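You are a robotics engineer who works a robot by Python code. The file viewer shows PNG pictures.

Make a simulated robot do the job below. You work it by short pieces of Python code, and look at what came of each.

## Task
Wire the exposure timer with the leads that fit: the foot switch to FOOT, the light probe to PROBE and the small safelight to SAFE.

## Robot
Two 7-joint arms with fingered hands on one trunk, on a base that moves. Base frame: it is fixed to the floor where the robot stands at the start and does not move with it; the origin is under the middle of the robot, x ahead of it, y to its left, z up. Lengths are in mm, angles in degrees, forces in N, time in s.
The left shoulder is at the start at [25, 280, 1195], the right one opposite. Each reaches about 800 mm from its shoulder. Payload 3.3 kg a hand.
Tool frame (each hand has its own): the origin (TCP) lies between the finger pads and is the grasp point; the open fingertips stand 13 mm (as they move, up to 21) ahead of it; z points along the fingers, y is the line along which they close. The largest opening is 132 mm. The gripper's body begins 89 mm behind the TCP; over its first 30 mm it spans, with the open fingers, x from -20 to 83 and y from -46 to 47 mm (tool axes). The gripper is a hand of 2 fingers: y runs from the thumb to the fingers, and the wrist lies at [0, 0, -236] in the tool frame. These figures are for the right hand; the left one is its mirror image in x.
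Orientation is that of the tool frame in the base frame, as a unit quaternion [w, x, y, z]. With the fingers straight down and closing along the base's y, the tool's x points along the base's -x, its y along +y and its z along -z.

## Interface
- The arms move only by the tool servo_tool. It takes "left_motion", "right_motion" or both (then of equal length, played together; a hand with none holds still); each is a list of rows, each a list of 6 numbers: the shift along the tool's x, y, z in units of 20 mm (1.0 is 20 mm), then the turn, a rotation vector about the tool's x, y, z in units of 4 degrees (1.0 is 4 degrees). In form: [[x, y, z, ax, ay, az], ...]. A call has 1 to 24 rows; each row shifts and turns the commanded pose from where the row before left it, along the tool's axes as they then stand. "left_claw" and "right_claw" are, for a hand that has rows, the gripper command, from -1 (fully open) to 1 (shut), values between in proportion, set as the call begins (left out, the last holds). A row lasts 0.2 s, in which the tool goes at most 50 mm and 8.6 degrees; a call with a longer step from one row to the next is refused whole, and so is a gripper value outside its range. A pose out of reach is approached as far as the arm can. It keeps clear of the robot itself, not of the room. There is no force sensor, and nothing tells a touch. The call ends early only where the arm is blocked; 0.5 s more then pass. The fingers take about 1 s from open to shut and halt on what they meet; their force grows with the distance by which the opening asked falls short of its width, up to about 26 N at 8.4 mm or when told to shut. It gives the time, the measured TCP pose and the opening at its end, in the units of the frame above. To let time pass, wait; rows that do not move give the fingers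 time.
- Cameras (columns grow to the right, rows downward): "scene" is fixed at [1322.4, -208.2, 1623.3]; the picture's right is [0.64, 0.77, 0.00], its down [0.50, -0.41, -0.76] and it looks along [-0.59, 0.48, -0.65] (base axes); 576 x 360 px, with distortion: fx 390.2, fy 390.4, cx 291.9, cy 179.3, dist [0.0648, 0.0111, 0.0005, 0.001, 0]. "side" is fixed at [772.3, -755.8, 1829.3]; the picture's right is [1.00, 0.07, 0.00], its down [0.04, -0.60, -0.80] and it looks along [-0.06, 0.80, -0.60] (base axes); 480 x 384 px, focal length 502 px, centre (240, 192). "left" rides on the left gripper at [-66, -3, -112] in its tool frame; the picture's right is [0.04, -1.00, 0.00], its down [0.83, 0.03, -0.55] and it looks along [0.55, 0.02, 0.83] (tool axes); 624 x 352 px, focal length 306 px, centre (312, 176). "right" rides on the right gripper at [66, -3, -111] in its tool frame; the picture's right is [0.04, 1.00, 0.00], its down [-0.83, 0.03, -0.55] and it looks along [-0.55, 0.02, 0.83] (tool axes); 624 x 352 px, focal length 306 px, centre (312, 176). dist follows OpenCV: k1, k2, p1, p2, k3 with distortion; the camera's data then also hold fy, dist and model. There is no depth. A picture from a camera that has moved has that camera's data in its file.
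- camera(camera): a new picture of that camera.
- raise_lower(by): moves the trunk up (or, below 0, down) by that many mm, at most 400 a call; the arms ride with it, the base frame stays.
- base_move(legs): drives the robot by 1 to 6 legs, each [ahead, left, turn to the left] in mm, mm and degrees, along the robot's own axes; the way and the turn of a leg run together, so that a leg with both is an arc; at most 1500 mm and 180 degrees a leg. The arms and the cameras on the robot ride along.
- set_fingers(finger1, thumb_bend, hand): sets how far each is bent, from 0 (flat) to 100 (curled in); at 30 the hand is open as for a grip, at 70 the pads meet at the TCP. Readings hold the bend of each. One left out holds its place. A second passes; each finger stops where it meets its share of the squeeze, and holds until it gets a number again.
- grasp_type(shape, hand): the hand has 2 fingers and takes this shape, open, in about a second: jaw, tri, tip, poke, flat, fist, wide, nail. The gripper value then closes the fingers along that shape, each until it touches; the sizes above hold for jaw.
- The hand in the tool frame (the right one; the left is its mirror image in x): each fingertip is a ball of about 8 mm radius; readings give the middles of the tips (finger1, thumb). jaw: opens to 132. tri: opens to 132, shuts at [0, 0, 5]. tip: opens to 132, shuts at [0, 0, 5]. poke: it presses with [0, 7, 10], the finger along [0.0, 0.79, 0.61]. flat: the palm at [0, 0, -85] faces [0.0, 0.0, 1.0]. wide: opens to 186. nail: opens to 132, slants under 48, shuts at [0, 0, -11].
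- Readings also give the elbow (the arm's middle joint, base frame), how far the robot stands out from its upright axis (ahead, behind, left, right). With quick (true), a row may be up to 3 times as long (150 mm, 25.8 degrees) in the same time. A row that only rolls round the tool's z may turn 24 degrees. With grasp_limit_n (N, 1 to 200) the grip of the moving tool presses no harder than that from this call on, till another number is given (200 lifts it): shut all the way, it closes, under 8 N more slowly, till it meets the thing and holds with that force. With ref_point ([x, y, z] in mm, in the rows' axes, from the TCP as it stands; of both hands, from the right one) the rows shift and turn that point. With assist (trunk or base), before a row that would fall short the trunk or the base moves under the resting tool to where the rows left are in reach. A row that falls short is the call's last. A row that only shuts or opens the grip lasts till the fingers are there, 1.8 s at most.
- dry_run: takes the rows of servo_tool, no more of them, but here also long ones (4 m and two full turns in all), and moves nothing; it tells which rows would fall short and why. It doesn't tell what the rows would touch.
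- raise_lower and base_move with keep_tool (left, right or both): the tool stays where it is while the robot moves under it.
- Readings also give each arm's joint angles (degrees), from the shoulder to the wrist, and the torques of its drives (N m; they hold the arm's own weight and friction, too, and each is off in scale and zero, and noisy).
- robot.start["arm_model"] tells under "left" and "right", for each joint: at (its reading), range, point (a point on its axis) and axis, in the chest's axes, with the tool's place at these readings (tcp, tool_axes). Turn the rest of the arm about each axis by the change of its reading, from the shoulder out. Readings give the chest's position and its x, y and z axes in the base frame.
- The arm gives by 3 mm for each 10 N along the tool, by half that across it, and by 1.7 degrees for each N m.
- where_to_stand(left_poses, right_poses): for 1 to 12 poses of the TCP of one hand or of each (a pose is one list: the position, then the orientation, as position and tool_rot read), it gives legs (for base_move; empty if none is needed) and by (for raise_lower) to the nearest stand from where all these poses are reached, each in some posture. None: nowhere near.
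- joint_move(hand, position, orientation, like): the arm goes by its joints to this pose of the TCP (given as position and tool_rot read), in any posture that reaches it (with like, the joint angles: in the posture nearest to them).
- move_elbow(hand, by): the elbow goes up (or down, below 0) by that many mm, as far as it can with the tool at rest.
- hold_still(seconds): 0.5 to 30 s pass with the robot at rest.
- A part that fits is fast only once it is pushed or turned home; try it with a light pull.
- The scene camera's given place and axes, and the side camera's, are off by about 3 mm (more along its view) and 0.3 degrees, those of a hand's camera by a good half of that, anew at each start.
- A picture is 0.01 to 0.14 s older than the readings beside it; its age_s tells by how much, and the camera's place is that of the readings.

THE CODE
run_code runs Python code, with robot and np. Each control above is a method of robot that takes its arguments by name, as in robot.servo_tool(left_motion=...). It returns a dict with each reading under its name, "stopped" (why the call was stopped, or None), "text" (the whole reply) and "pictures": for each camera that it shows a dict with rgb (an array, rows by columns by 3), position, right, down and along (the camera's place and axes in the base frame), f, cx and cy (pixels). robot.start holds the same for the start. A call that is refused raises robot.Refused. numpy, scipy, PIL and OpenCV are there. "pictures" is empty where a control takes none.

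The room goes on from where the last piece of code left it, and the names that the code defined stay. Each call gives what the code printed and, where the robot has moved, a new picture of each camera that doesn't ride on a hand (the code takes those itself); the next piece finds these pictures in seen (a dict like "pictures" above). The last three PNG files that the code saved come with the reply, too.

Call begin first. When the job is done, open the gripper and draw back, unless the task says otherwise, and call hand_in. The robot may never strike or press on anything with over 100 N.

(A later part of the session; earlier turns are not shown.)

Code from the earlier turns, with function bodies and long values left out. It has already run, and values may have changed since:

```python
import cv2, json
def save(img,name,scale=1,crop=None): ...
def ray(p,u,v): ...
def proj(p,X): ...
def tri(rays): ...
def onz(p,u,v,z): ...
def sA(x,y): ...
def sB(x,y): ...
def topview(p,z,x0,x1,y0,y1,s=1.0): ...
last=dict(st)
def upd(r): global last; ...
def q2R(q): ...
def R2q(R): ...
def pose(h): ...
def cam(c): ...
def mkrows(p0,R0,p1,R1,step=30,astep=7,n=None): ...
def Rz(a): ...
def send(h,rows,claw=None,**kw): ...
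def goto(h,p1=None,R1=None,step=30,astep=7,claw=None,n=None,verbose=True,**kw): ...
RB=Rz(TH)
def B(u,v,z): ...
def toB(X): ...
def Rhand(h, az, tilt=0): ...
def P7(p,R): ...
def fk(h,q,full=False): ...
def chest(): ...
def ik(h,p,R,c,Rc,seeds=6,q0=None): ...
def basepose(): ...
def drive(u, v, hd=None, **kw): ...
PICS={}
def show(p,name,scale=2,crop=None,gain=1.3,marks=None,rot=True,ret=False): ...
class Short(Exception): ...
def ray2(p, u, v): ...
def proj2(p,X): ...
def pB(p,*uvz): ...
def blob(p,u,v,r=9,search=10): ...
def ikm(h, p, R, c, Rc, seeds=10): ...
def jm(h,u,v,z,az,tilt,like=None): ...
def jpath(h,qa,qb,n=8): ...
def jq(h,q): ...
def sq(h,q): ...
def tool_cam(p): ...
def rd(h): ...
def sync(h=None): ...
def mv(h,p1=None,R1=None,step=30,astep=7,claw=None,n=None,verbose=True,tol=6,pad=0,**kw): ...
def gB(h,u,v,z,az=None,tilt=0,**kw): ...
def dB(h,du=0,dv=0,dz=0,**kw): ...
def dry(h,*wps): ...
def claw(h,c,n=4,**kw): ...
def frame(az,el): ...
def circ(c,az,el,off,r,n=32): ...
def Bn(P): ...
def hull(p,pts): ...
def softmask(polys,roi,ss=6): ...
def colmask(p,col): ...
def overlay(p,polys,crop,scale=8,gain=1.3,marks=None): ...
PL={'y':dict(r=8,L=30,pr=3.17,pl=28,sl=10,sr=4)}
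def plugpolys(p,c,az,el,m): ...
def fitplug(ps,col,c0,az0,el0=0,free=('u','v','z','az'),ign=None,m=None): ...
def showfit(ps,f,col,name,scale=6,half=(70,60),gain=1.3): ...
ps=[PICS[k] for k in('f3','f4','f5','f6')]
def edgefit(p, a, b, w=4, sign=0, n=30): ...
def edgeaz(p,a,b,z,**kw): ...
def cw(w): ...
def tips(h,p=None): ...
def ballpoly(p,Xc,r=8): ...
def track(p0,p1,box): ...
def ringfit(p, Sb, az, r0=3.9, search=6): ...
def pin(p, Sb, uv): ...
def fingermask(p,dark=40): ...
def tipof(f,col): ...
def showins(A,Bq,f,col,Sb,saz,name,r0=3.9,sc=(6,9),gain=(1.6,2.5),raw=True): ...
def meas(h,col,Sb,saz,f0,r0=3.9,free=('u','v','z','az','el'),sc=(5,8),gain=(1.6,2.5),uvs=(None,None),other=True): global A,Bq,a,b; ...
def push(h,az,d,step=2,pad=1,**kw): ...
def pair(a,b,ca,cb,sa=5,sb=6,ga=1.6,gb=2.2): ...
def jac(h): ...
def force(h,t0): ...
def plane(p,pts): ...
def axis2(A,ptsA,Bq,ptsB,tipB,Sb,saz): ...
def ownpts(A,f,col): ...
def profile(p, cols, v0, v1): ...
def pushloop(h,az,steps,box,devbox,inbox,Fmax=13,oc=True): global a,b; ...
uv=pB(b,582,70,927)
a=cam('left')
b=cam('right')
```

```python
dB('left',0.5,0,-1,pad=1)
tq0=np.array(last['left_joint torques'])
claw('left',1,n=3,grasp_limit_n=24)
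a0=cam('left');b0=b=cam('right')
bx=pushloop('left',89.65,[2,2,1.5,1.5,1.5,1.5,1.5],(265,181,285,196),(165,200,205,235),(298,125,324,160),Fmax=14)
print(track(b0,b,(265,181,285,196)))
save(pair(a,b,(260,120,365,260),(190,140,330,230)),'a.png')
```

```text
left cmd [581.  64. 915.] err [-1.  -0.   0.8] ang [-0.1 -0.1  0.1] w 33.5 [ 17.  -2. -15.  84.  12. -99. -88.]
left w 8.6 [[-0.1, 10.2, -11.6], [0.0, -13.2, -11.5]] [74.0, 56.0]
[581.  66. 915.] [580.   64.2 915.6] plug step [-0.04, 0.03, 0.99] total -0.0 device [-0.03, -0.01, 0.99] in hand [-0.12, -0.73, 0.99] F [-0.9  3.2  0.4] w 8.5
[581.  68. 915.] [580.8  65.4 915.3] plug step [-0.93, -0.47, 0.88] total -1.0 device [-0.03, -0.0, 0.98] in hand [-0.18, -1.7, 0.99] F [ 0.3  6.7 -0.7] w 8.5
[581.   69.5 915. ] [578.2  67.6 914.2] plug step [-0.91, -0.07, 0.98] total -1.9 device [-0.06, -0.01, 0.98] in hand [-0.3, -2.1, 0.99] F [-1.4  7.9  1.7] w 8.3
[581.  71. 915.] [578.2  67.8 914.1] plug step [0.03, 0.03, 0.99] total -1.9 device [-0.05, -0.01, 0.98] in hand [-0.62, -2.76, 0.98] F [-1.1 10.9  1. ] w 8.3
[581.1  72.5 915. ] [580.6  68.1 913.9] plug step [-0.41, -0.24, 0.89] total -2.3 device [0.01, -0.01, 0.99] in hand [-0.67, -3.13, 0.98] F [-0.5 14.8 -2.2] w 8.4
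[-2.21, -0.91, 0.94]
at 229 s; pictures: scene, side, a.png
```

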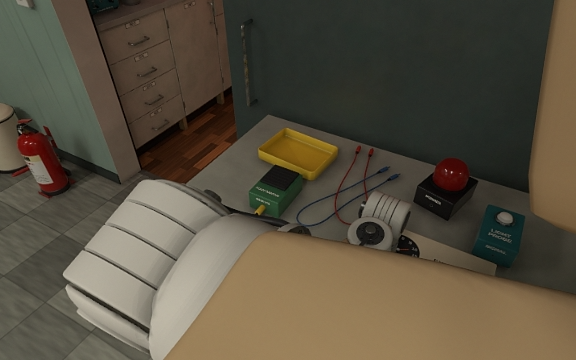

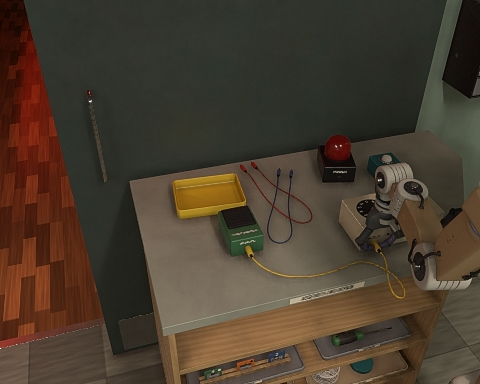

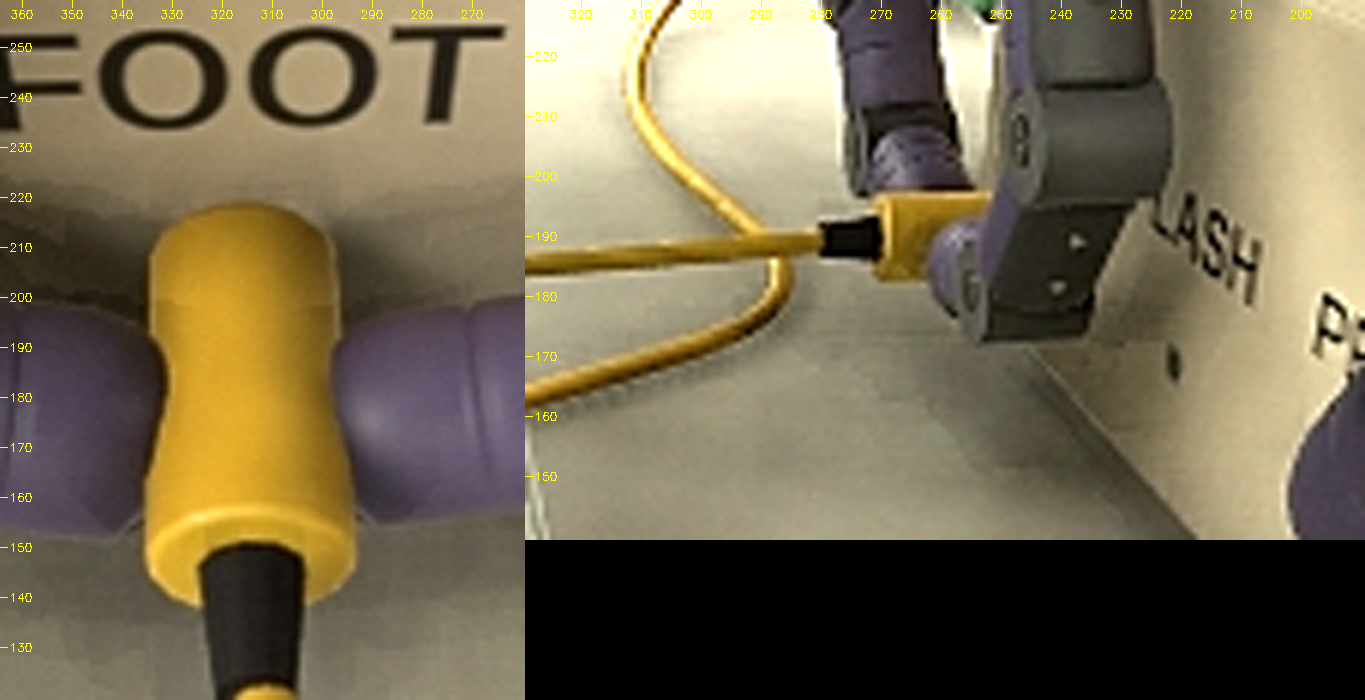

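```python
bx=pushloop('left',89.65,[1.5],bx,(165,200,205,235),(298,125,324,160),Fmax=14)
push('left',89.65,-6,verbose=False)
claw('left',cw(34))
dB('left',0,-8,50,step=10)
gB('left',570,50,1010,110,12)
gB('left',530,82,1000,179.65,12,pad=2)
a=cam('left');print(toB(a['position']))
uv=pB(a,582,75,927)
show(a,'a.png',8,(uv[0]-60,uv[1]-35,uv[0]+60,uv[1]+35),gain=1.5)
```

```text
[581.1  74.  915. ] [579.6  70.4 914.2] plug step [-1.42, 0.11, 0.93] total -1.4 device [-0.39, 0.06, 0.92] in hand [0.03, -3.16, 0.99] F [ 0.2 13.3 -1.4] w 8.3
left w 35.6 [[0.0, 24.8, -11.6], [0.8, -26.1, -10.9]] [64.0, 49.0]
left cmd [581.  60. 965.] err [-1.4 -0.6  0.7] ang [-0.1 -0.2  0.1] w 35.6 [  18.   -1.  -16.   94.   12. -109.  -86.]
left cmd [ 570.   50. 1010.] err [-1.   1.1  1.5] ang [-0.  -0.2 -0. ] w 35.6 [  17.   10.  -28.  110.   19. -113.  -60.]
left cmd [ 530.   82. 1000.] err [10.5 -8.7  1.5] ang [ -0.2  -0.3 -20.4] w 35.6 [  24.    7.  -23.   96.    7. -116.   -7.]
time: 237.6
left_position: [1026.0, 210.6, 1001.5]
left_tool_rot: [-0.102, -0.005, 0.995, -0.002]
left_width: 35.6
left_shape: nail
left_bend: [64.0, 49.0]
left_fingertips: [[0.0, 24.8, -11.6], [0.8, -26.1, -10.9]]
left_joint angles: [23.5, 6.6, -23.4, 96.3, 6.9, -115.8, -7.2]
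left_joint torques: [10.6, -1.58, 0.21, 5.64, 0.04, -0.09, -0.1]
left_elbow: [1064.8, -45.2, 1143.2]
left hand out of reach, approached as far as the arm can: row 8 (row 8: joint 6 at its end (1 is at the shoulder); short by 4.0 mm and 7.0 degrees)
right_position: [1240.9, 206.0, 967.3]
right_tool_rot: [0.03, 0.949, 0.094, -0.3]
right_width: 94.1
right_shape: jaw
right_bend: [41.0, 42.0]
right_fingertips: [[-0.2, 56.2,
Traceback (most recent call last):
  File "code63", line 7, in <module>
    gB('left',530,82,1000,179.65,12,pad=2)
    ~~^^^^^^^^^^^^^^^^^^^^^^^^^^^^^^^^^^^^
  File "code25", line 16, in gB
    def gB(h,u,v,z,az=None,tilt=0,**kw): return mv(h,B(u,v,z),None if az is None else Rhand(h,az,tilt),**kw)
                                                ~~^^^^^^^^^^^^^^^^^^^^^^^^^^^^^^^^^^^^^^^^^^^^^^^^^^^^^^^^^^
  File "code25", line 14, in mv
    print(r['text'][:700]);sync(h);raise Short()
                                   ^^^^^^^^^^^^^
Short
at 238 s; pictures: scene, side
```

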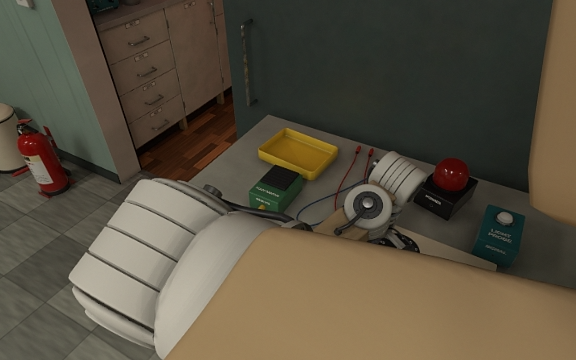

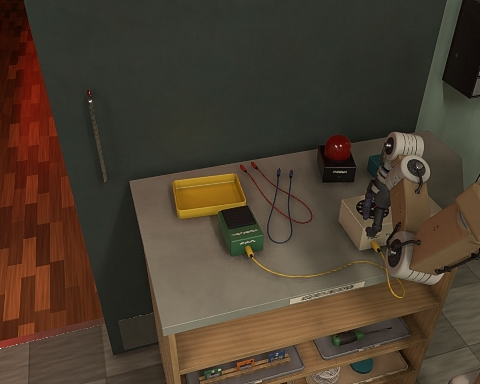

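```python
gB('left',535,112,1000,159,12,pad=2)
a=cam('left');print(toB(a['position']))
uv=pB(a,582,75,927)
show(a,'a.png',8,(uv[0]-60,uv[1]-35,uv[0]+60,uv[1]+35),gain=1.5)
b=cam('right');print(track(b0,b,(165,200,205,235)),track(b0,b,(215,160,230,178)),track(b0,b,(265,181,285,196)))
save(np.hstack([show(k,None,6,(200,150,310,230),gain=2,ret=True) for k in(b0,b)]),'b.png')
```

```text
left cmd [ 535.  112. 1000.] err [-1.3 -0.2  1.9] ang [ 0.3  0.2 -0.3] w 35.6 [  29.    5.  -22.   86.    6. -111.  -10.]
[ 614.    75.9 1096. ]
[-0.54, 0.15, 0.56] [-1.18, 0.23, 0.72] [-3.03, -0.19, 0.89]
at 239 s; pictures: scene, side, b.png
```

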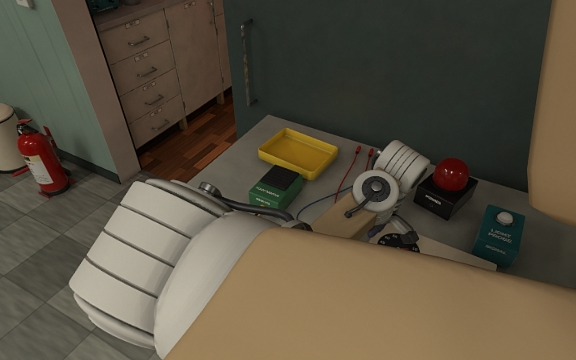

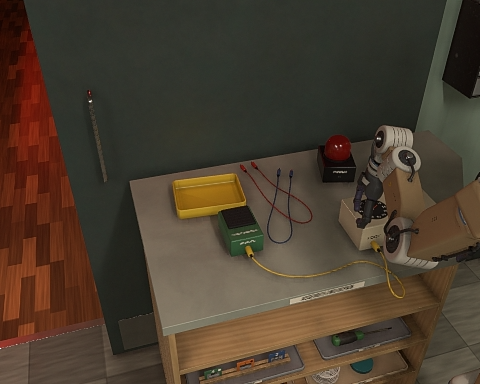

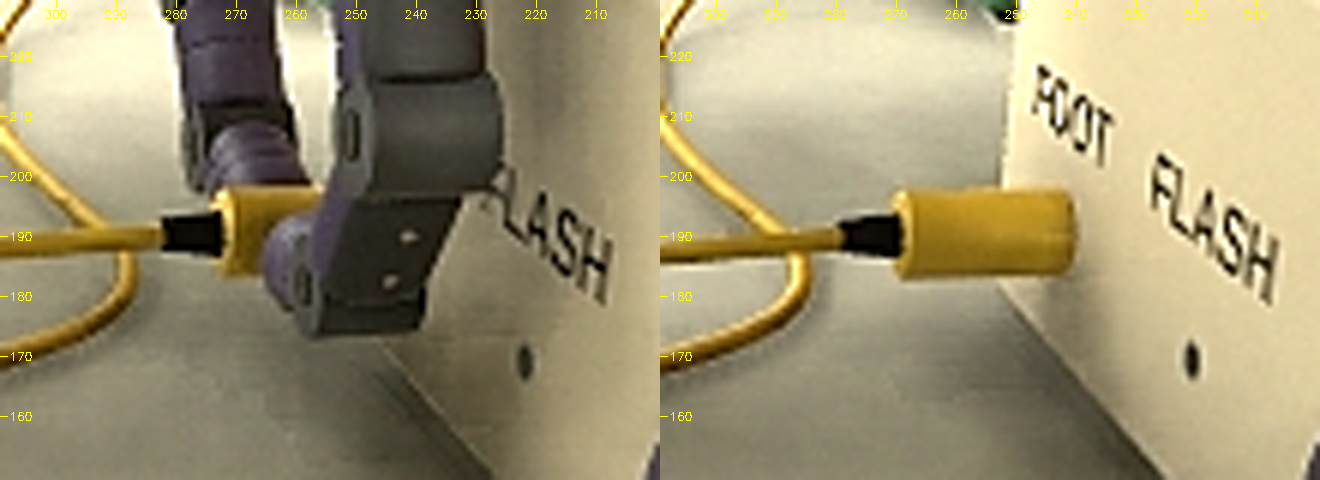

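```python
print(uv)
show(a,'c.png',2,gain=1.2)
```

```text
[339.3 -46.5]
at 239 s; pictures: c.png
```

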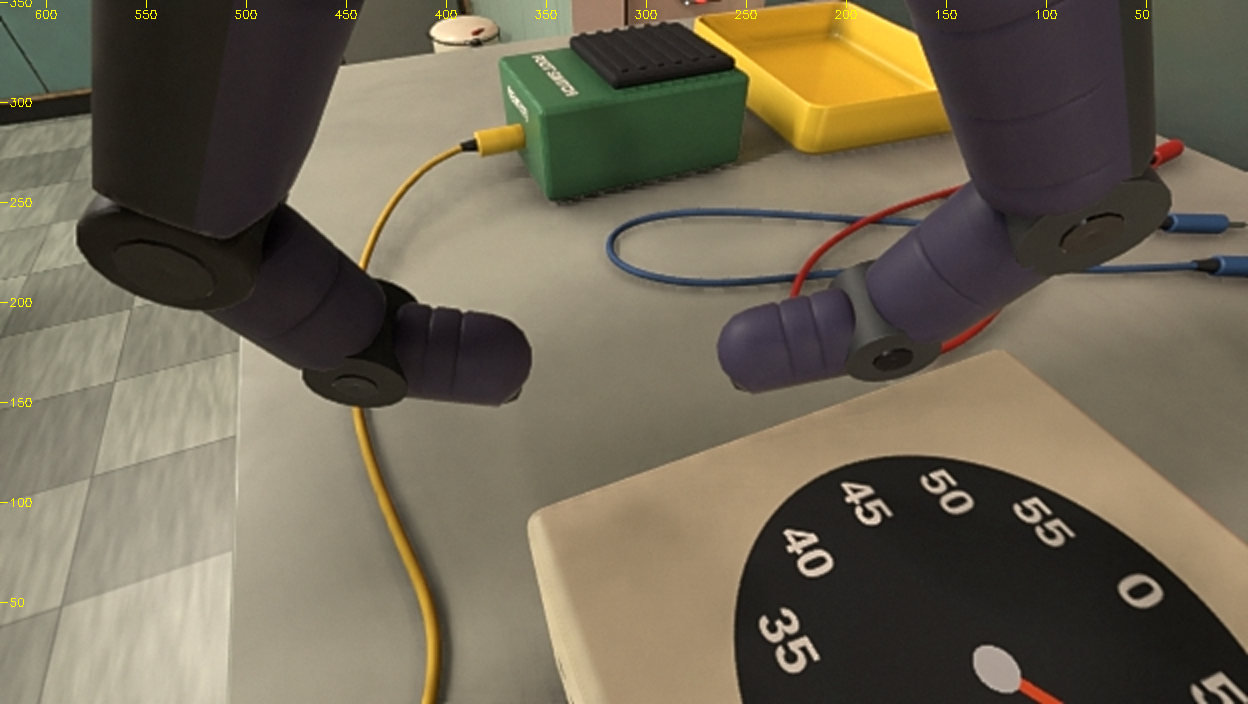

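```python
gB('left',600,116,1000,159,12,pad=2)
a=cam('left');print(toB(a['position']))
uv=pB(a,582,75,927);print(uv)
show(a,'a.png',8,(uv[0]-60,uv[1]-35,uv[0]+60,uv[1]+35),gain=1.5)
```

```text
left cmd [ 600.  116. 1000.] err [ 1.4 -0.5  3. ] ang [ 0.4  0.3 -0.3] w 35.6 [  33.   -1.  -29.   80.    7. -110.   -2.]
[ 680.4   81.4 1096.7]
[386.   72.6]
at 240 s; pictures: scene, side, a.png
```

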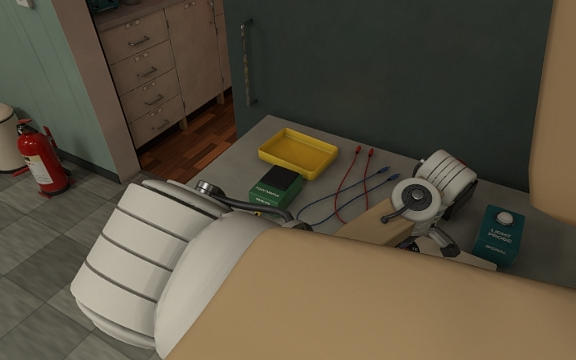

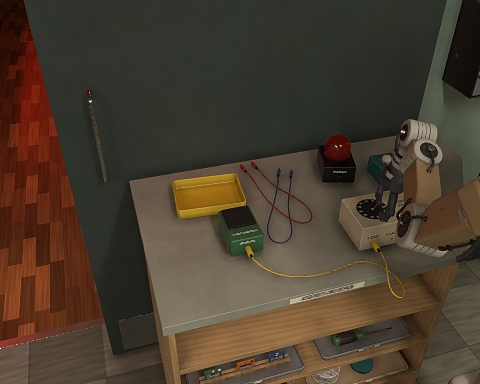

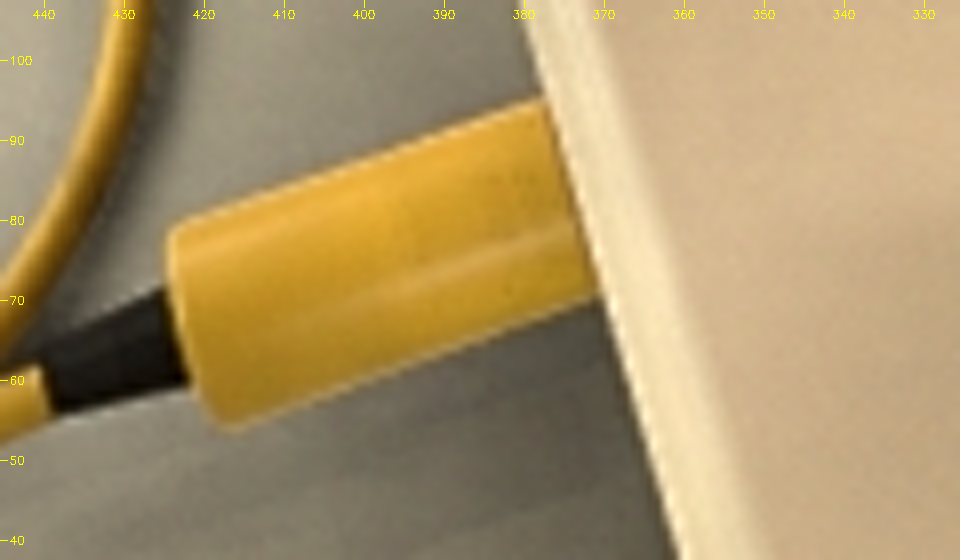

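```python
gB('left',520,120,1020,130,20)
upd(robot.grasp_type(shape='jaw',hand='right'))
gB('right',800,-20,1060,150,25)
dry('right',(900,40,1080,110,15))
gB('right',900,40,1080,110,15)
PICS['c1']=p=cam('right');show(p,'a.png',2,gain=1.3)
dry('right',(1120,-30,1080,130,-10))
```

```text
left cmd [ 520.  120. 1020.] err [-1.3  0.6 -0.1] ang [ 0.1 -0.1 -0.4] w 35.6 [  24.    8.  -19.   98.   -5. -107.  -29.]
right cmd [ 800.  -20. 1060.] err [-1.1  1.2 -1.2] ang [ 0.3  0.  -0.2] w 131.0 [  87.   11. -103.  117.  -60.  -26.   39.]
3 every row is in reach
right fingertips at the last pose, as now bent (base frame): [[1315.0, 262.0, 1075.0], [1427.0, 360.0, 1076.0]]
right cmd [ 900.   40. 1080.] err [-0.9 -0.8  0. ] ang [ 0.   0.2 -0. ] w 131.0 [  96.   15. -105.  112.  -72.  -14.   75.]
4 every row is in reach
right fingertips at the last pose, as now bent (base frame): [[1567.0, 259.0, 1074.0], [1639.0, 390.0, 1075.0]]
at 246 s; pictures: scene, side, a.png
```

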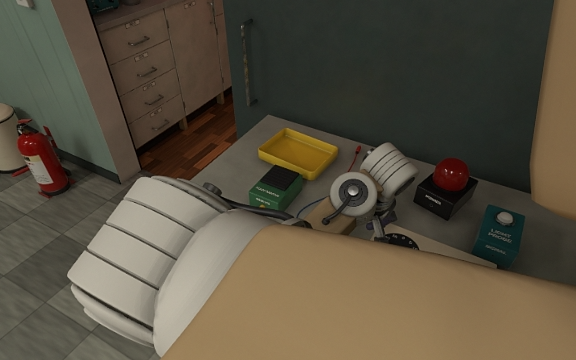

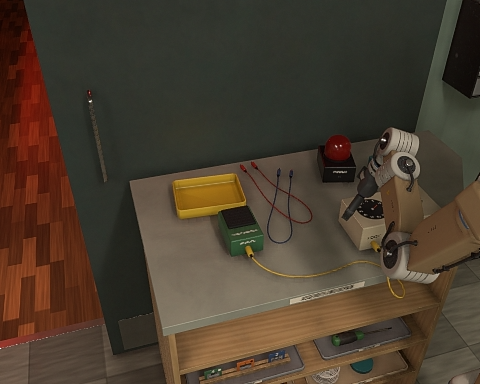

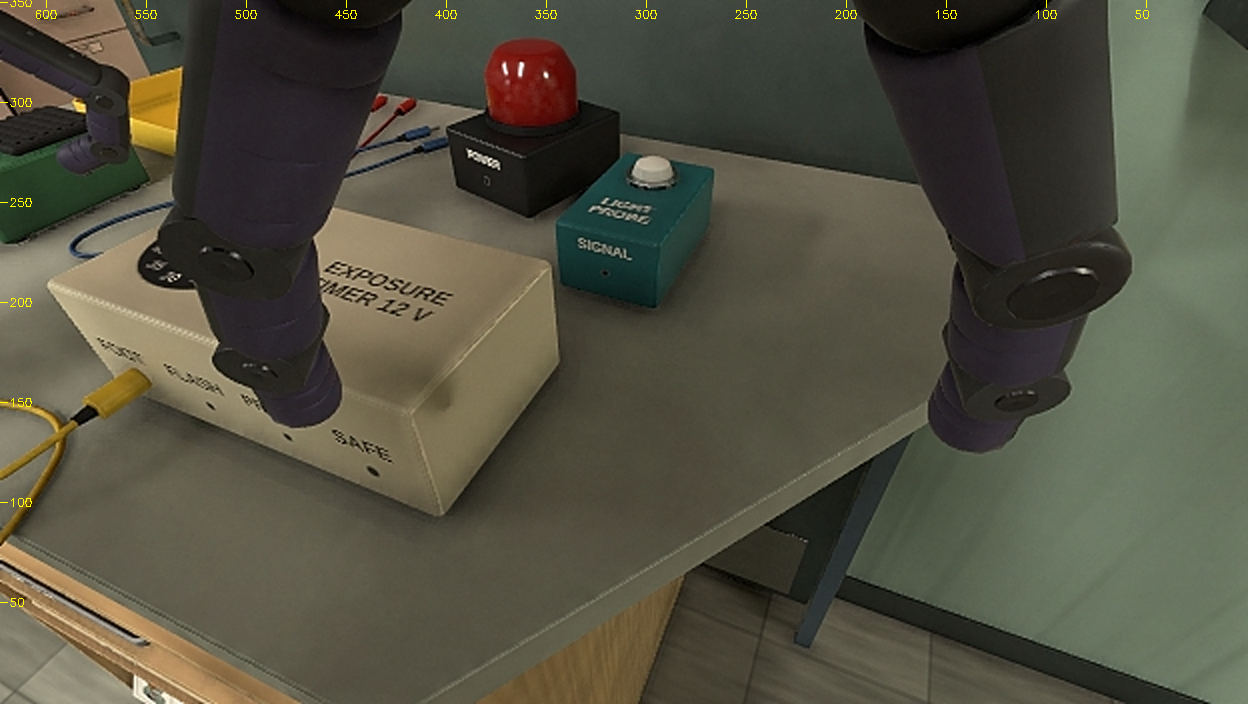

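```python
gB('right',960,-20,1120,100,15)
gB('left',520,130,1070,100,30)
drive(660,-470,45);sync()
for h in('left','right'):print(h,toB(pose(h)[0]),last[h+'_joint angles'],toB(last[h+'_elbow']))
print(last['stands out'],toB(chest()[0]))
c,Rc=chest()
for dv,dz in((90,0),(90,-100)):
  cc=c+RB@[0,dv,dz]
  for tgt,az,tl in(((450,380,1010),80,30),((450,430,990),80,35),((370,200,905),70,0),((340,130,905),70,0)):
    print(dv,dz,tgt,ikm('left',B(*tgt),Rhand('left',az,tl),cc,Rc,6)[:2])
```

```text
right cmd [ 960.  -20. 1120.] err [ 0.2 -0.4 -0.4] ang [-0.1  0.2  0. ] w 131.0 [ 112.   22. -111.  136.  -70.  -10.  102.]
left cmd [ 520.  130. 1070.] err [ 0.5 -1.5  1.4] ang [ 0.2 -0.1 -0.3] w 35.6 [  16.    3.   -4.  114.  -16. -101.  -61.]
base [ 656.5 -468.8   45.1] [483.0, 295.0, 342.0, 434.0]
left [ 800.8   52.2 1070.6] [16.4, 3.2, -4.8, 113.9, -15.9, -100.9, -60.2] [ 540.8 -170.6 1127.9]
right [1006.1 -363.5 1119.2] [111.5, 21.6, -111.1, 136.0, -69.8, -10.0, 101.6] [1119.2 -525.6 1491.6]
[483.0, 295.0, 342.0, 434.0] [ 661.9 -467.6 1400.6]
90 0 (450, 380, 1010) [(36, array([ 18.,  74., -27.,  71., -48., -20.,  12.])), (36, array([ 18.,  74., -27.,  71., -48., -20.,  12.]))]
90 0 (450, 430, 990) [(48, array([ 20.,  40.,  33.,  52., -36., -50., -60.])), (46, array([ 31.,  66., -38.,  52., -38., -16.,  -1.]))]
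90 0 (370, 200, 905) [(28, array([  7.,  78., -40.,  73., -56.,  -3.,  12.])), (28, array([  7.,  78., -40.,  73., -56.,  -3.,  12.]))]
90 0 (340, 130, 905) [(50, array([ -3.,  91., -57.,  94., -30.,  -2.,  27.])), (50, array([ -3.,  91., -57.,  94., -30.,  -2.,  27.]))]
90 -100 (450, 380, 1010) [(20, array([ 29.,  83., -25.,  79., -64., -20.,  21.])), (20, array([ 29.,  83., -25.,  79., -64., -20.,  21.]))]
90 -100 (450, 430, 990) [(29, array([ 33.,  74., -25.,  64., -55., -22.,   5.])), (29, array([ 33.,  74., -25.,  64., -55., -22.,   5.]))]
90 -100 (370, 200, 905) [(33, array([ -9.,  99., -30.,  92., -51.,   8.,  28.])), (27, array([ 98.,  32., 120.,  91.,  56.,   6.,  82.]))]
90 -100 (340, 130, 905) [(35, array([ 13., 109., -66., 109., -35.,   3.,  32.])), (35, array([ 13., 109., -66., 109., -35.,   3.,  32.]))]
at 253 s; pictures: scene, side
```

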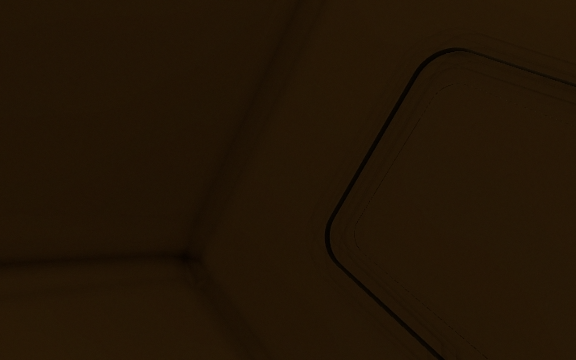

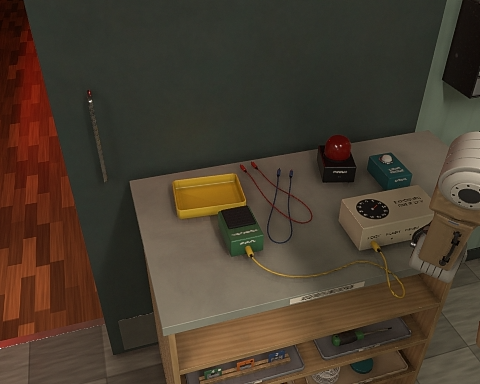

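```python
drive(600,-380,45);sync()
upd(robot.grasp_type(shape='jaw',hand='left'))
gB('left',560,200,1060,75,25)
gB('left',440,340,1000,80,22,pad=2);PICS['l1']=cam('left')
print(toB(last['left_elbow']))
gB('left',440,440,985,80,35,pad=2);PICS['l2']=cam('left')
show(PICS['l1'],'a.png',2.2,gain=1.3);show(PICS['l2'],'b.png',2.2,gain=1.3)
```

```text
base [ 605.1 -380.2   44.9] [483.0, 282.0, 343.0, 431.0]
left cmd [ 560.  200. 1060.] err [-0.6 -0.4  1.3] ang [-0.2 -0.2 -0.1] w 130.8 [   9.    4.   24.  123.   -8. -108.  -78.]
left cmd [ 440.  340. 1000.] err [-1.1 -1.1  3. ] ang [0.1 0.1 0. ] w 130.8 [ 22.  16.  46.  84.  -8. -89. -96.]
[ 432.7  -15.  1154.5]
left cmd [440. 440. 985.] err [-2.5 -3.3  2.1] ang [-0.4  0.1  0. ] w 130.8 [ 30.  25.  44.  57.  -8. -61. -97.]
at 260 s; pictures: scene, side, a.png, b.png
```

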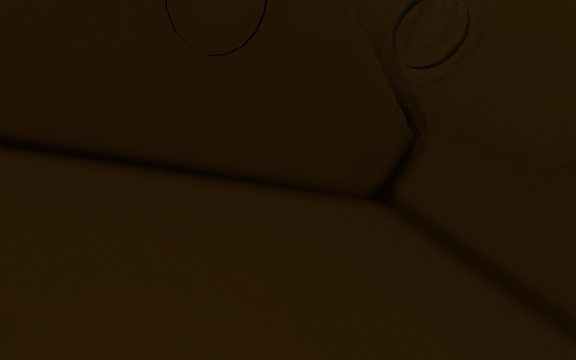

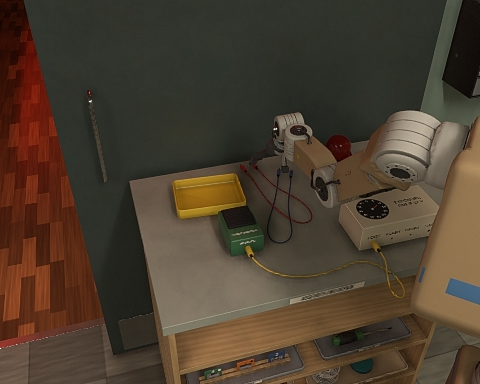

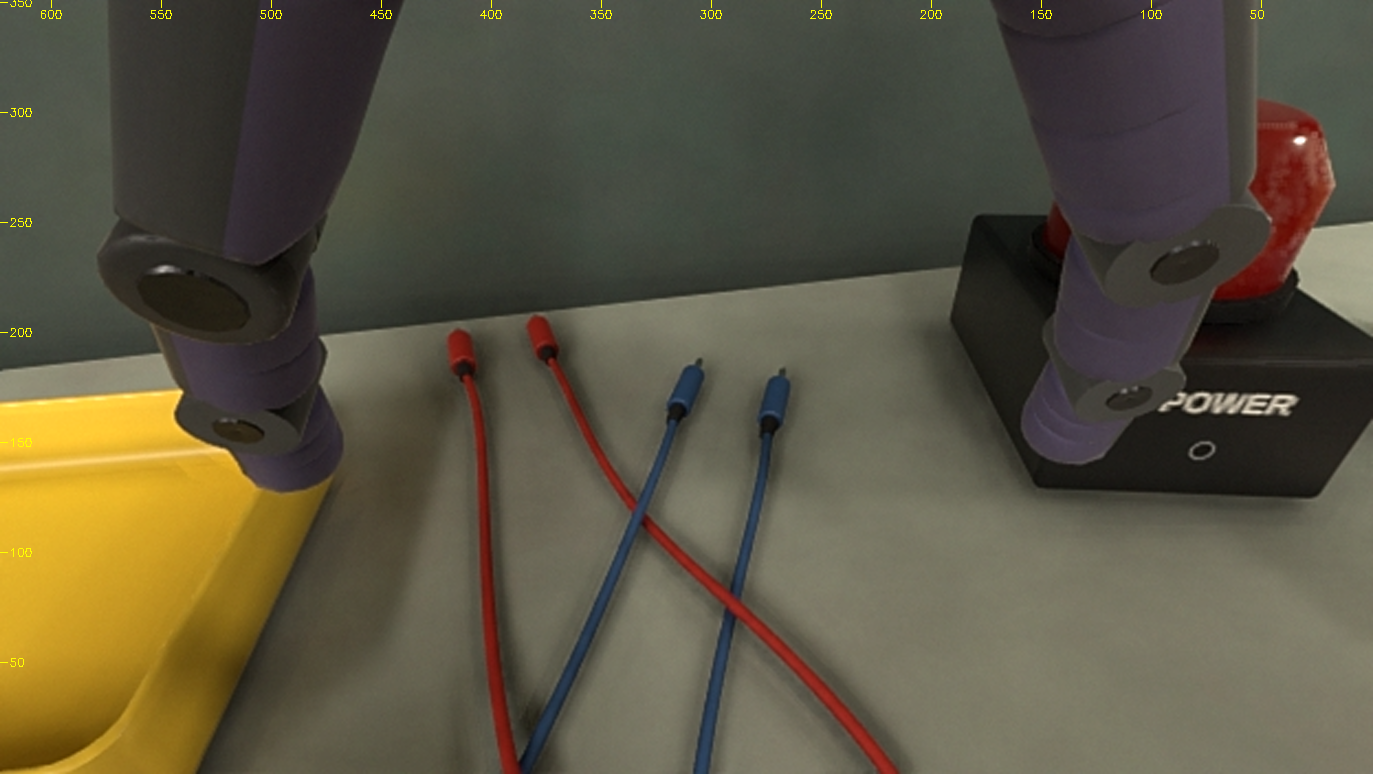

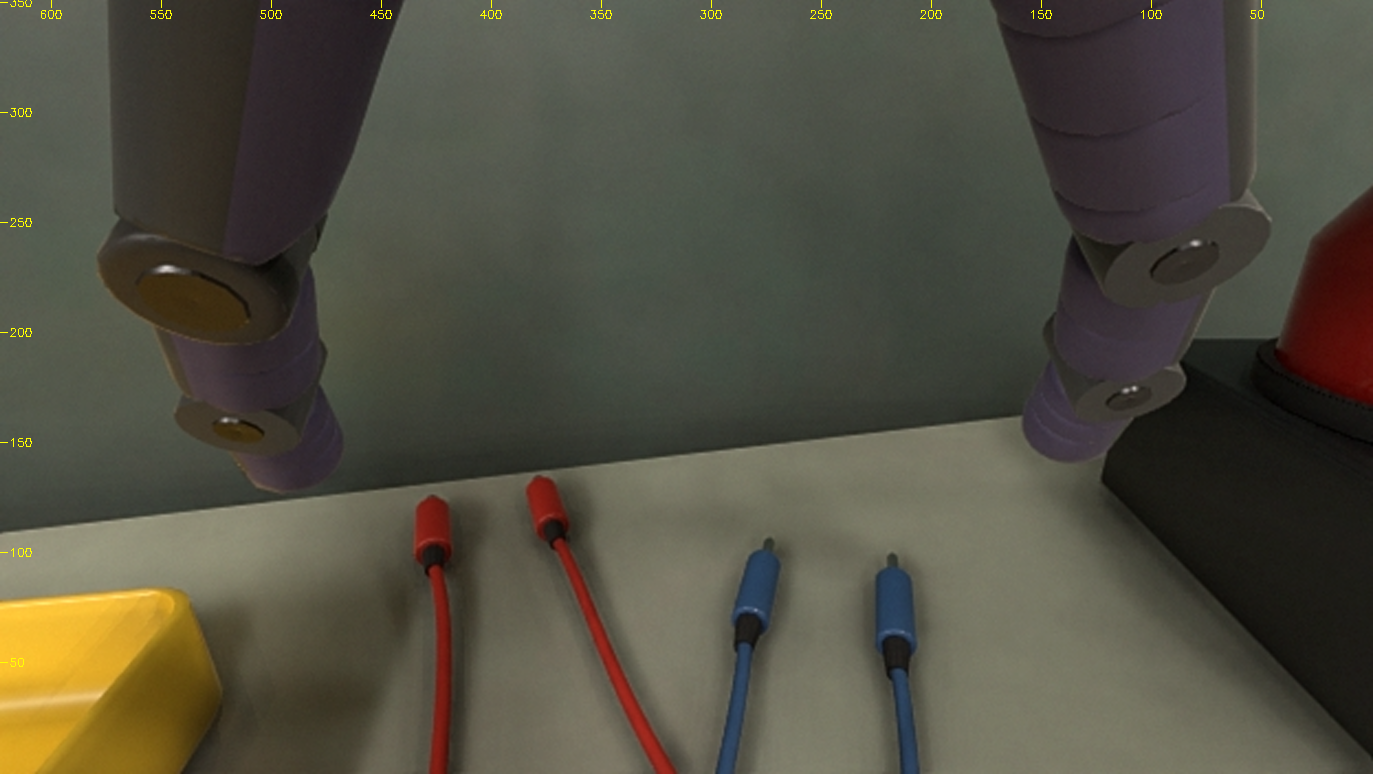

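```python
gB('left',480,400,975,70,28,pad=2);PICS['l3']=cam('left')
gB('left',410,400,975,60,28,pad=2);PICS['l4']=cam('left')
upd(robot.raise_lower(by=-60));sync()
gB('left',440,330,960,80,12,pad=2);PICS['l5']=cam('left')
gB('left',440,230,1010,85,12,pad=2);PICS['l6']=cam('left')
def topB(p,z,u0,u1,v0,v1,s=2.0,gain=1.3,marks=None):
    us=np.arange(u0,u1,1/s);vs=np.arange(v1,v0,-1/s);U,V=np.meshgrid(us,vs)
    X=Bn(np.stack([U.ravel(),V.ravel(),np.full(U.size,z)],1));uv=proj2(p,X).astype(np.float32)
    uv[((X-p['position'])@p['along'])<10]=-100
    im=cv2.remap(p['rgb'],uv[:,0].reshape(U.shape),uv[:,1].reshape(U.shape),cv2.INTER_CUBIC)
    im=np.clip(im*float(gain),0,255).astype(np.uint8)
    for u in range((int(u0)//50+1)*50,int(u1),50):
        x=int((u-u0)*s);cv2.line(im,(x,0),(x,8),(255,255,0),1);cv2.putText(im,str(u),(x-12,20),0,0.4,(255,255,0),1)
        for v in range((int(v0)//50+1)*50,int(v1),50): cv2.circle(im,(x,int((v1-v)*s)),1,(255,255,0),-1)
    for v in range((int(v0)//50+1)*50,int(v1),50):
        y=int((v1-v)*s);cv2.putText(im,str(v),(2,y+4),0,0.4,(255,255,0),1)
    return im
save(np.hstack([topB(PICS['l6'],901,280,620,120,600,1.8),topB(PICS['l5'],901,280,620,120,600,1.8)]),'a.png')
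PL['b']=dict(r=5,L=26,pr=1.75,pl=14,sl=9,sr=3.2);PL['r']=dict(r=5.5,L=24,pr=2.75,pl=10,sl=9,sr=3.4)
ps=[PICS[k] for k in('l1','l2','l3','l4')]
FB={}
for nm,col,c0,az in(('b1','b',(470,490,905),68),('b2','b',(505,470,905),68),('r1','r',(368,546,905),97),('r2','r',(408,550,905),97)):
    FB[nm]=fitplug(ps,col,c0,az,free=('u','v','z','az','r','L'));FB[nm]=fitplug(ps,col,[FB[nm][k] for k in 'uvz'],FB[nm]['az'],free=('u','v','z','az','r','L'));print(nm,FB[nm])
showfit(ps[1:],FB['b2'],'b','b.png',6,(35,40))
```

```text
left cmd [480. 400. 975.] err [-0.7 -2.1  3.1] ang [ 0.1 -0.1  0.3] w 130.8 [ 29.  22.  44.  62. -15. -71. -98.]
left cmd [410. 400. 975.] err [0.3 0.6 1.4] ang [-0.1 -0.3  0.1] w 130.8 [  30.   29.   60.   54.  -28.  -72. -112.]
left cmd [440. 330. 960.] err [-0.6  0.9 -1.5] ang [ 0.   0.1 -0.4] w 130.8 [ 37.  30.  53.  59. -81. -99. -35.]
left cmd [ 440.  230. 1010.] err [ -0.1  29.  -15.4] ang [ 0.  -0.1 -2. ] w 130.8 [  22.   13.   46.  103.  -11. -115.  -90.]
time: 267.0
left_position: [864.8, 347.1, 994.6]
left_tool_rot: [-0.082, 0.61, 0.785, 0.065]
left_width: 130.8
left_shape: jaw
left_bend: [30.0, 30.0]
left_fingertips: [[-0.1, 74.5, 4.6], [-0.2, -74.7, 5.0]]
left_joint angles: [21.6, 13.2, 45.8, 102.8, -10.6, -115.4, -90.5]
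left_joint torques: [8.92, 5.54, -1.3, 4.82, -0.24, 0.05, -0.15]
left_elbow: [968.0, 86.9, 1087.5]
left hand out of reach, approached as far as the arm can: row 3 (row 3: joint 6 at its end (1 is at the shoulder); short by 7.0 mm and 0.0 degrees)
right_position: [1534.1, 35.5, 1059.1]
right_tool_rot: [0.102, -0.615, 0.778, 0.08]
right_width: 131.0
right_shape: jaw
right_bend: [30.0, 31.0]
right_fingertips: [[-0.1, 74.0, 5
Traceback (most recent call last):
  File "code70", line 6, in <module>
    gB('left',440,230,1010,85,12,pad=2);PICS['l6']=cam('left')
    ~~^^^^^^^^^^^^^^^^^^^^^^^^^^^^^^^^^
  File "code25", line 16, in gB
    def gB(h,u,v,z,az=None,tilt=0,**kw): return mv(h,B(u,v,z),None if az is None else Rhand(h,az,tilt),**kw)
                                                ~~^^^^^^^^^^^^^^^^^^^^^^^^^^^^^^^^^^^^^^^^^^^^^^^^^^^^^^^^^^
  File "code25", line 14, in mv
    print(r['text'][:700]);sync(h);raise Short()
                                   ^^^^^^^^^^^^^
Short
at 267 s; pictures: scene, side
```

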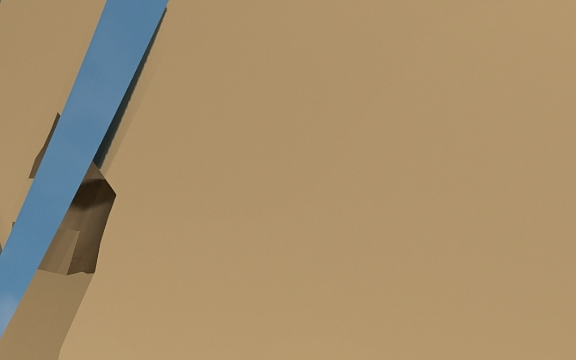

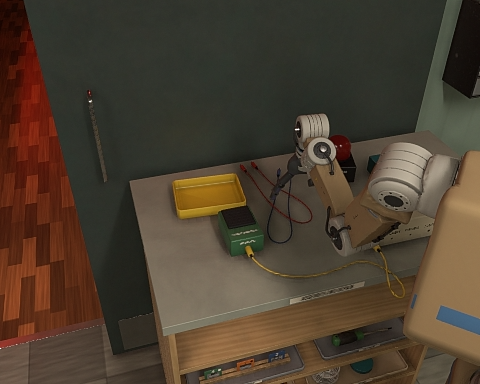

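```python
PICS['l6']=cam('left')
def topB(p,z,u0,u1,v0,v1,s=2.0,gain=1.3,marks=None):
    us=np.arange(u0,u1,1/s);vs=np.arange(v1,v0,-1/s);U,V=np.meshgrid(us,vs)
    X=Bn(np.stack([U.ravel(),V.ravel(),np.full(U.size,z)],1));uv=proj2(p,X).astype(np.float32)
    uv[((X-p['position'])@p['along'])<10]=-100
    im=cv2.remap(p['rgb'],uv[:,0].reshape(U.shape),uv[:,1].reshape(U.shape),cv2.INTER_CUBIC)
    im=np.clip(im*float(gain),0,255).astype(np.uint8)
    for u in range((int(u0)//50+1)*50,int(u1),50):
        x=int((u-u0)*s);cv2.line(im,(x,0),(x,8),(255,255,0),1);cv2.putText(im,str(u),(x-12,20),0,0.4,(255,255,0),1)
        for v in range((int(v0)//50+1)*50,int(v1),50): cv2.circle(im,(x,int((v1-v)*s)),1,(255,255,0),-1)
    for v in range((int(v0)//50+1)*50,int(v1),50):
        y=int((v1-v)*s);cv2.putText(im,str(v),(2,y+4),0,0.4,(255,255,0),1)
    return im
save(np.hstack([topB(PICS['l6'],901,280,620,120,600,1.8),topB(PICS['leads1'],901,280,620,120,600,1.8)]),'a.png')
PL['b']=dict(r=5,L=26,pr=1.75,pl=14,sl=9,sr=3.2);PL['r']=dict(r=5.5,L=24,pr=2.75,pl=10,sl=9,sr=3.4)
ps=[PICS[k] for k in('l1','l2','l3','l4')]
FB={}
for nm,col,c0,az in(('b1','b',(470,490,905),68),('b2','b',(505,470,905),68),('r1','r',(368,546,905),97),('r2','r',(408,550,905),97)):
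    FB[nm]=fitplug(ps,col,c0,az,free=('u','v','z','az','r','L'));FB[nm]=fitplug(ps,col,[FB[nm][k] for k in 'uvz'],FB[nm]['az'],free=('u','v','z','az','r','L'));print(nm,FB[nm])
showfit(ps[1:],FB['b2'],'b','b.png',6,(35,40))
```

```text
b1 {'u': 467.03, 'v': 480.78, 'z': 907.37, 'az': 63.45, 'el': 0.0, 'r': 5.15, 'L': 27.87}
b2 {'u': 502.8, 'v': 463.13, 'z': 907.27, 'az': 63.46, 'el': 0.0, 'r': 5.23, 'L': 27.28}
r1 {'u': 365.13, 'v': 545.78, 'z': 906.36, 'az': 99.23, 'el': 0.0, 'r': 5.53, 'L': 14.79}
r2 {'u': 405.44, 'v': 544.62, 'z': 907.37, 'az': 98.1, 'el': 0.0, 'r': 5.58, 'L': 27.11}
at 267 s; pictures: a.png, b.png
```

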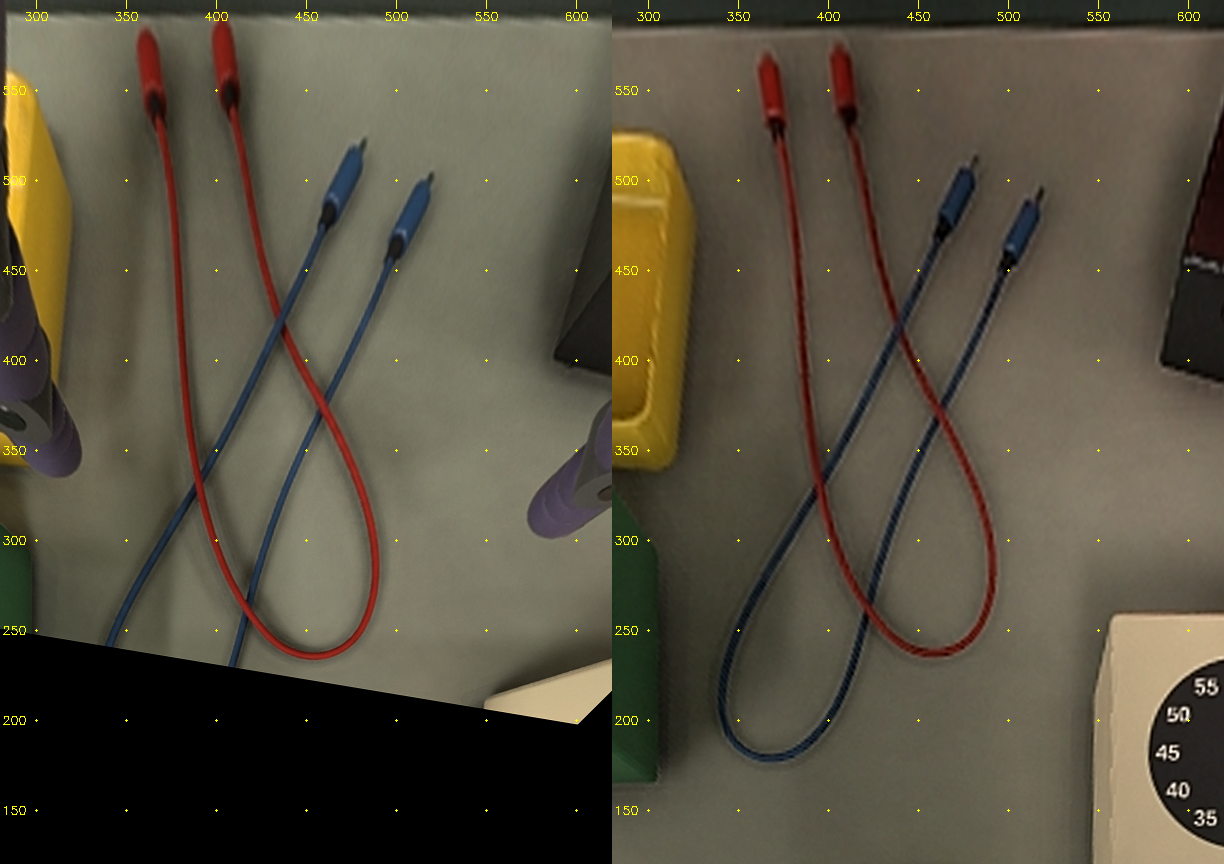

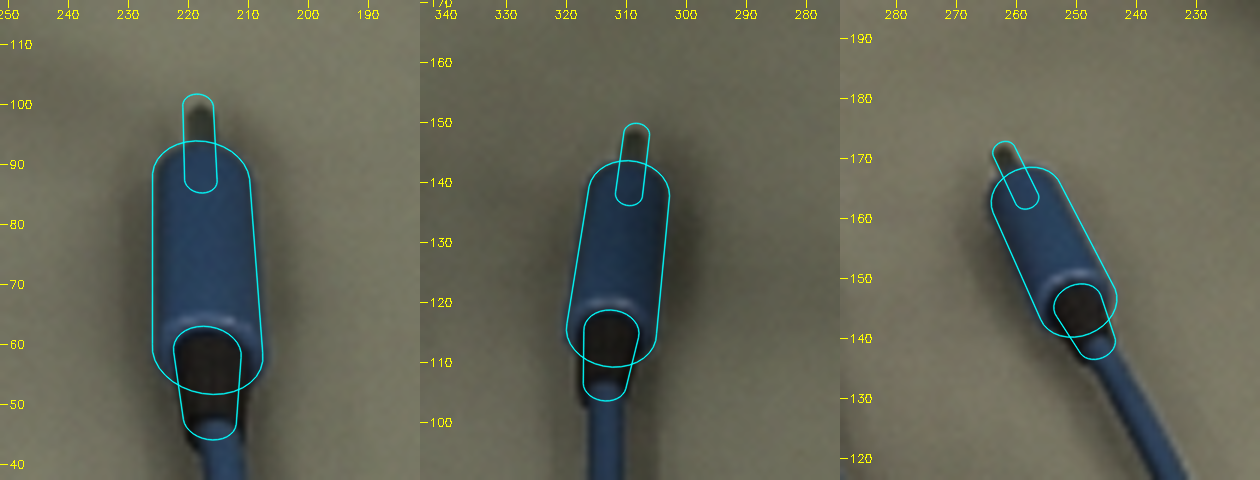

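```python
upd(robot.raise_lower(by=55));sync()
claw('left',1,grasp_limit_n=8)
dry('left',(457,265,960,90,8),(457,265,915,90,8),(485,80,915,90,8))
gB('left',457,266,960,90,8)
gB('left',457,266,922,90,8,step=10,pad=2)
a=cam('left');show(a,'a.png',2,gain=1.3)
```

```text
left w 22.9 [[-0.7, 3.9, 5.4], [0.2, -35.9, 3.7]] [71.0, 54.0]
7 every row is in reach
left fingertips at the last pose, as now bent (base frame): [[975.0, 201.0, 910.0], [943.0, 188.0, 910.0]]
left cmd [457. 266. 960.] err [-0.6 -0.1  1.8] ang [-0.   0.3  0.1] w 0.0 [  18.   14.   41.   86.  -11. -101.  -77.]
left cmd [457. 266. 922.] err [-0.8  1.8  0.3] ang [ 0.1  0.1 -0. ] w 0.0 [ 17.  14.  40.  79. -11. -93. -76.]
at 278 s; pictures: scene, side, a.png
```

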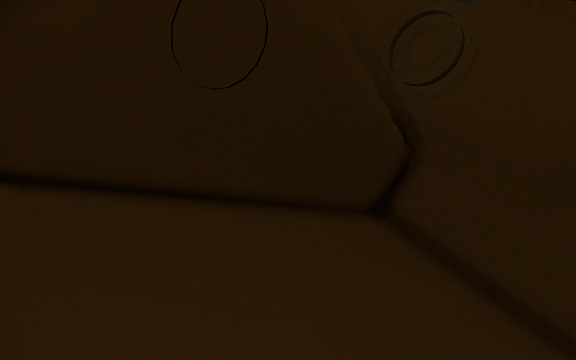

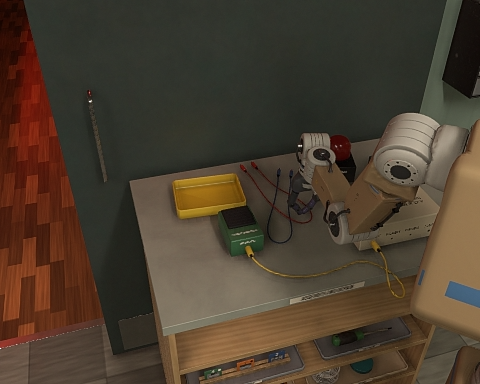

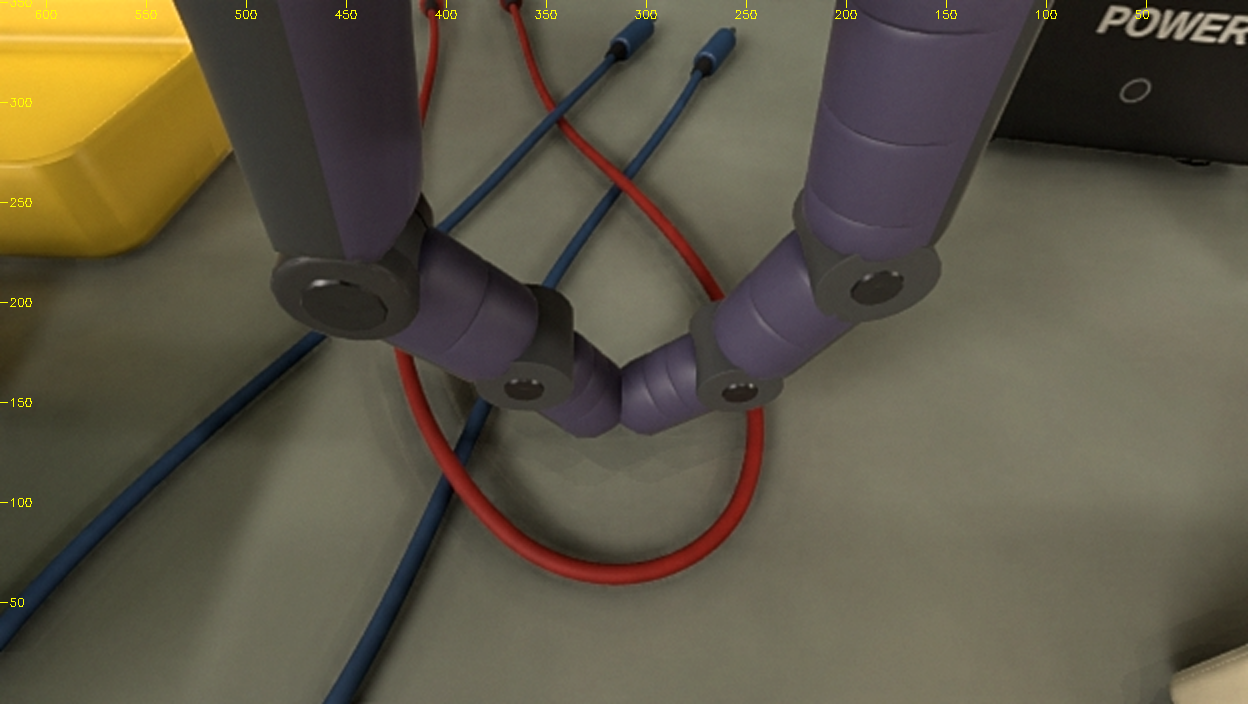

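```python
gB('left',457,262,914.5,90,8,step=4)
gB('left',459,245,914.5,90,8,step=6)
gB('left',470,180,914.5,90,8,step=8,pad=2)
a=cam('left');show(a,'a.png',2,gain=1.3)
```

```text
left cmd [457.  262.  914.5] err [-0.8  0.8  1.3] ang [ 0.1  0.1 -0. ] w 0.0 [ 16.  14.  39.  79. -11. -92. -76.]
left cmd [459.  245.  914.5] err [1.6 1.7 1. ] ang [ 0.1  0.1 -0. ] w 0.0 [ 13.  11.  40.  84. -11. -93. -75.]
left cmd [470.  180.  914.5] err [0.5 1.3 1. ] ang [ 0.1  0.3 -0. ] w 0.0 [  4.   3.  39. 100. -11. -97. -73.]
at 282 s; pictures: scene, side, a.png
```

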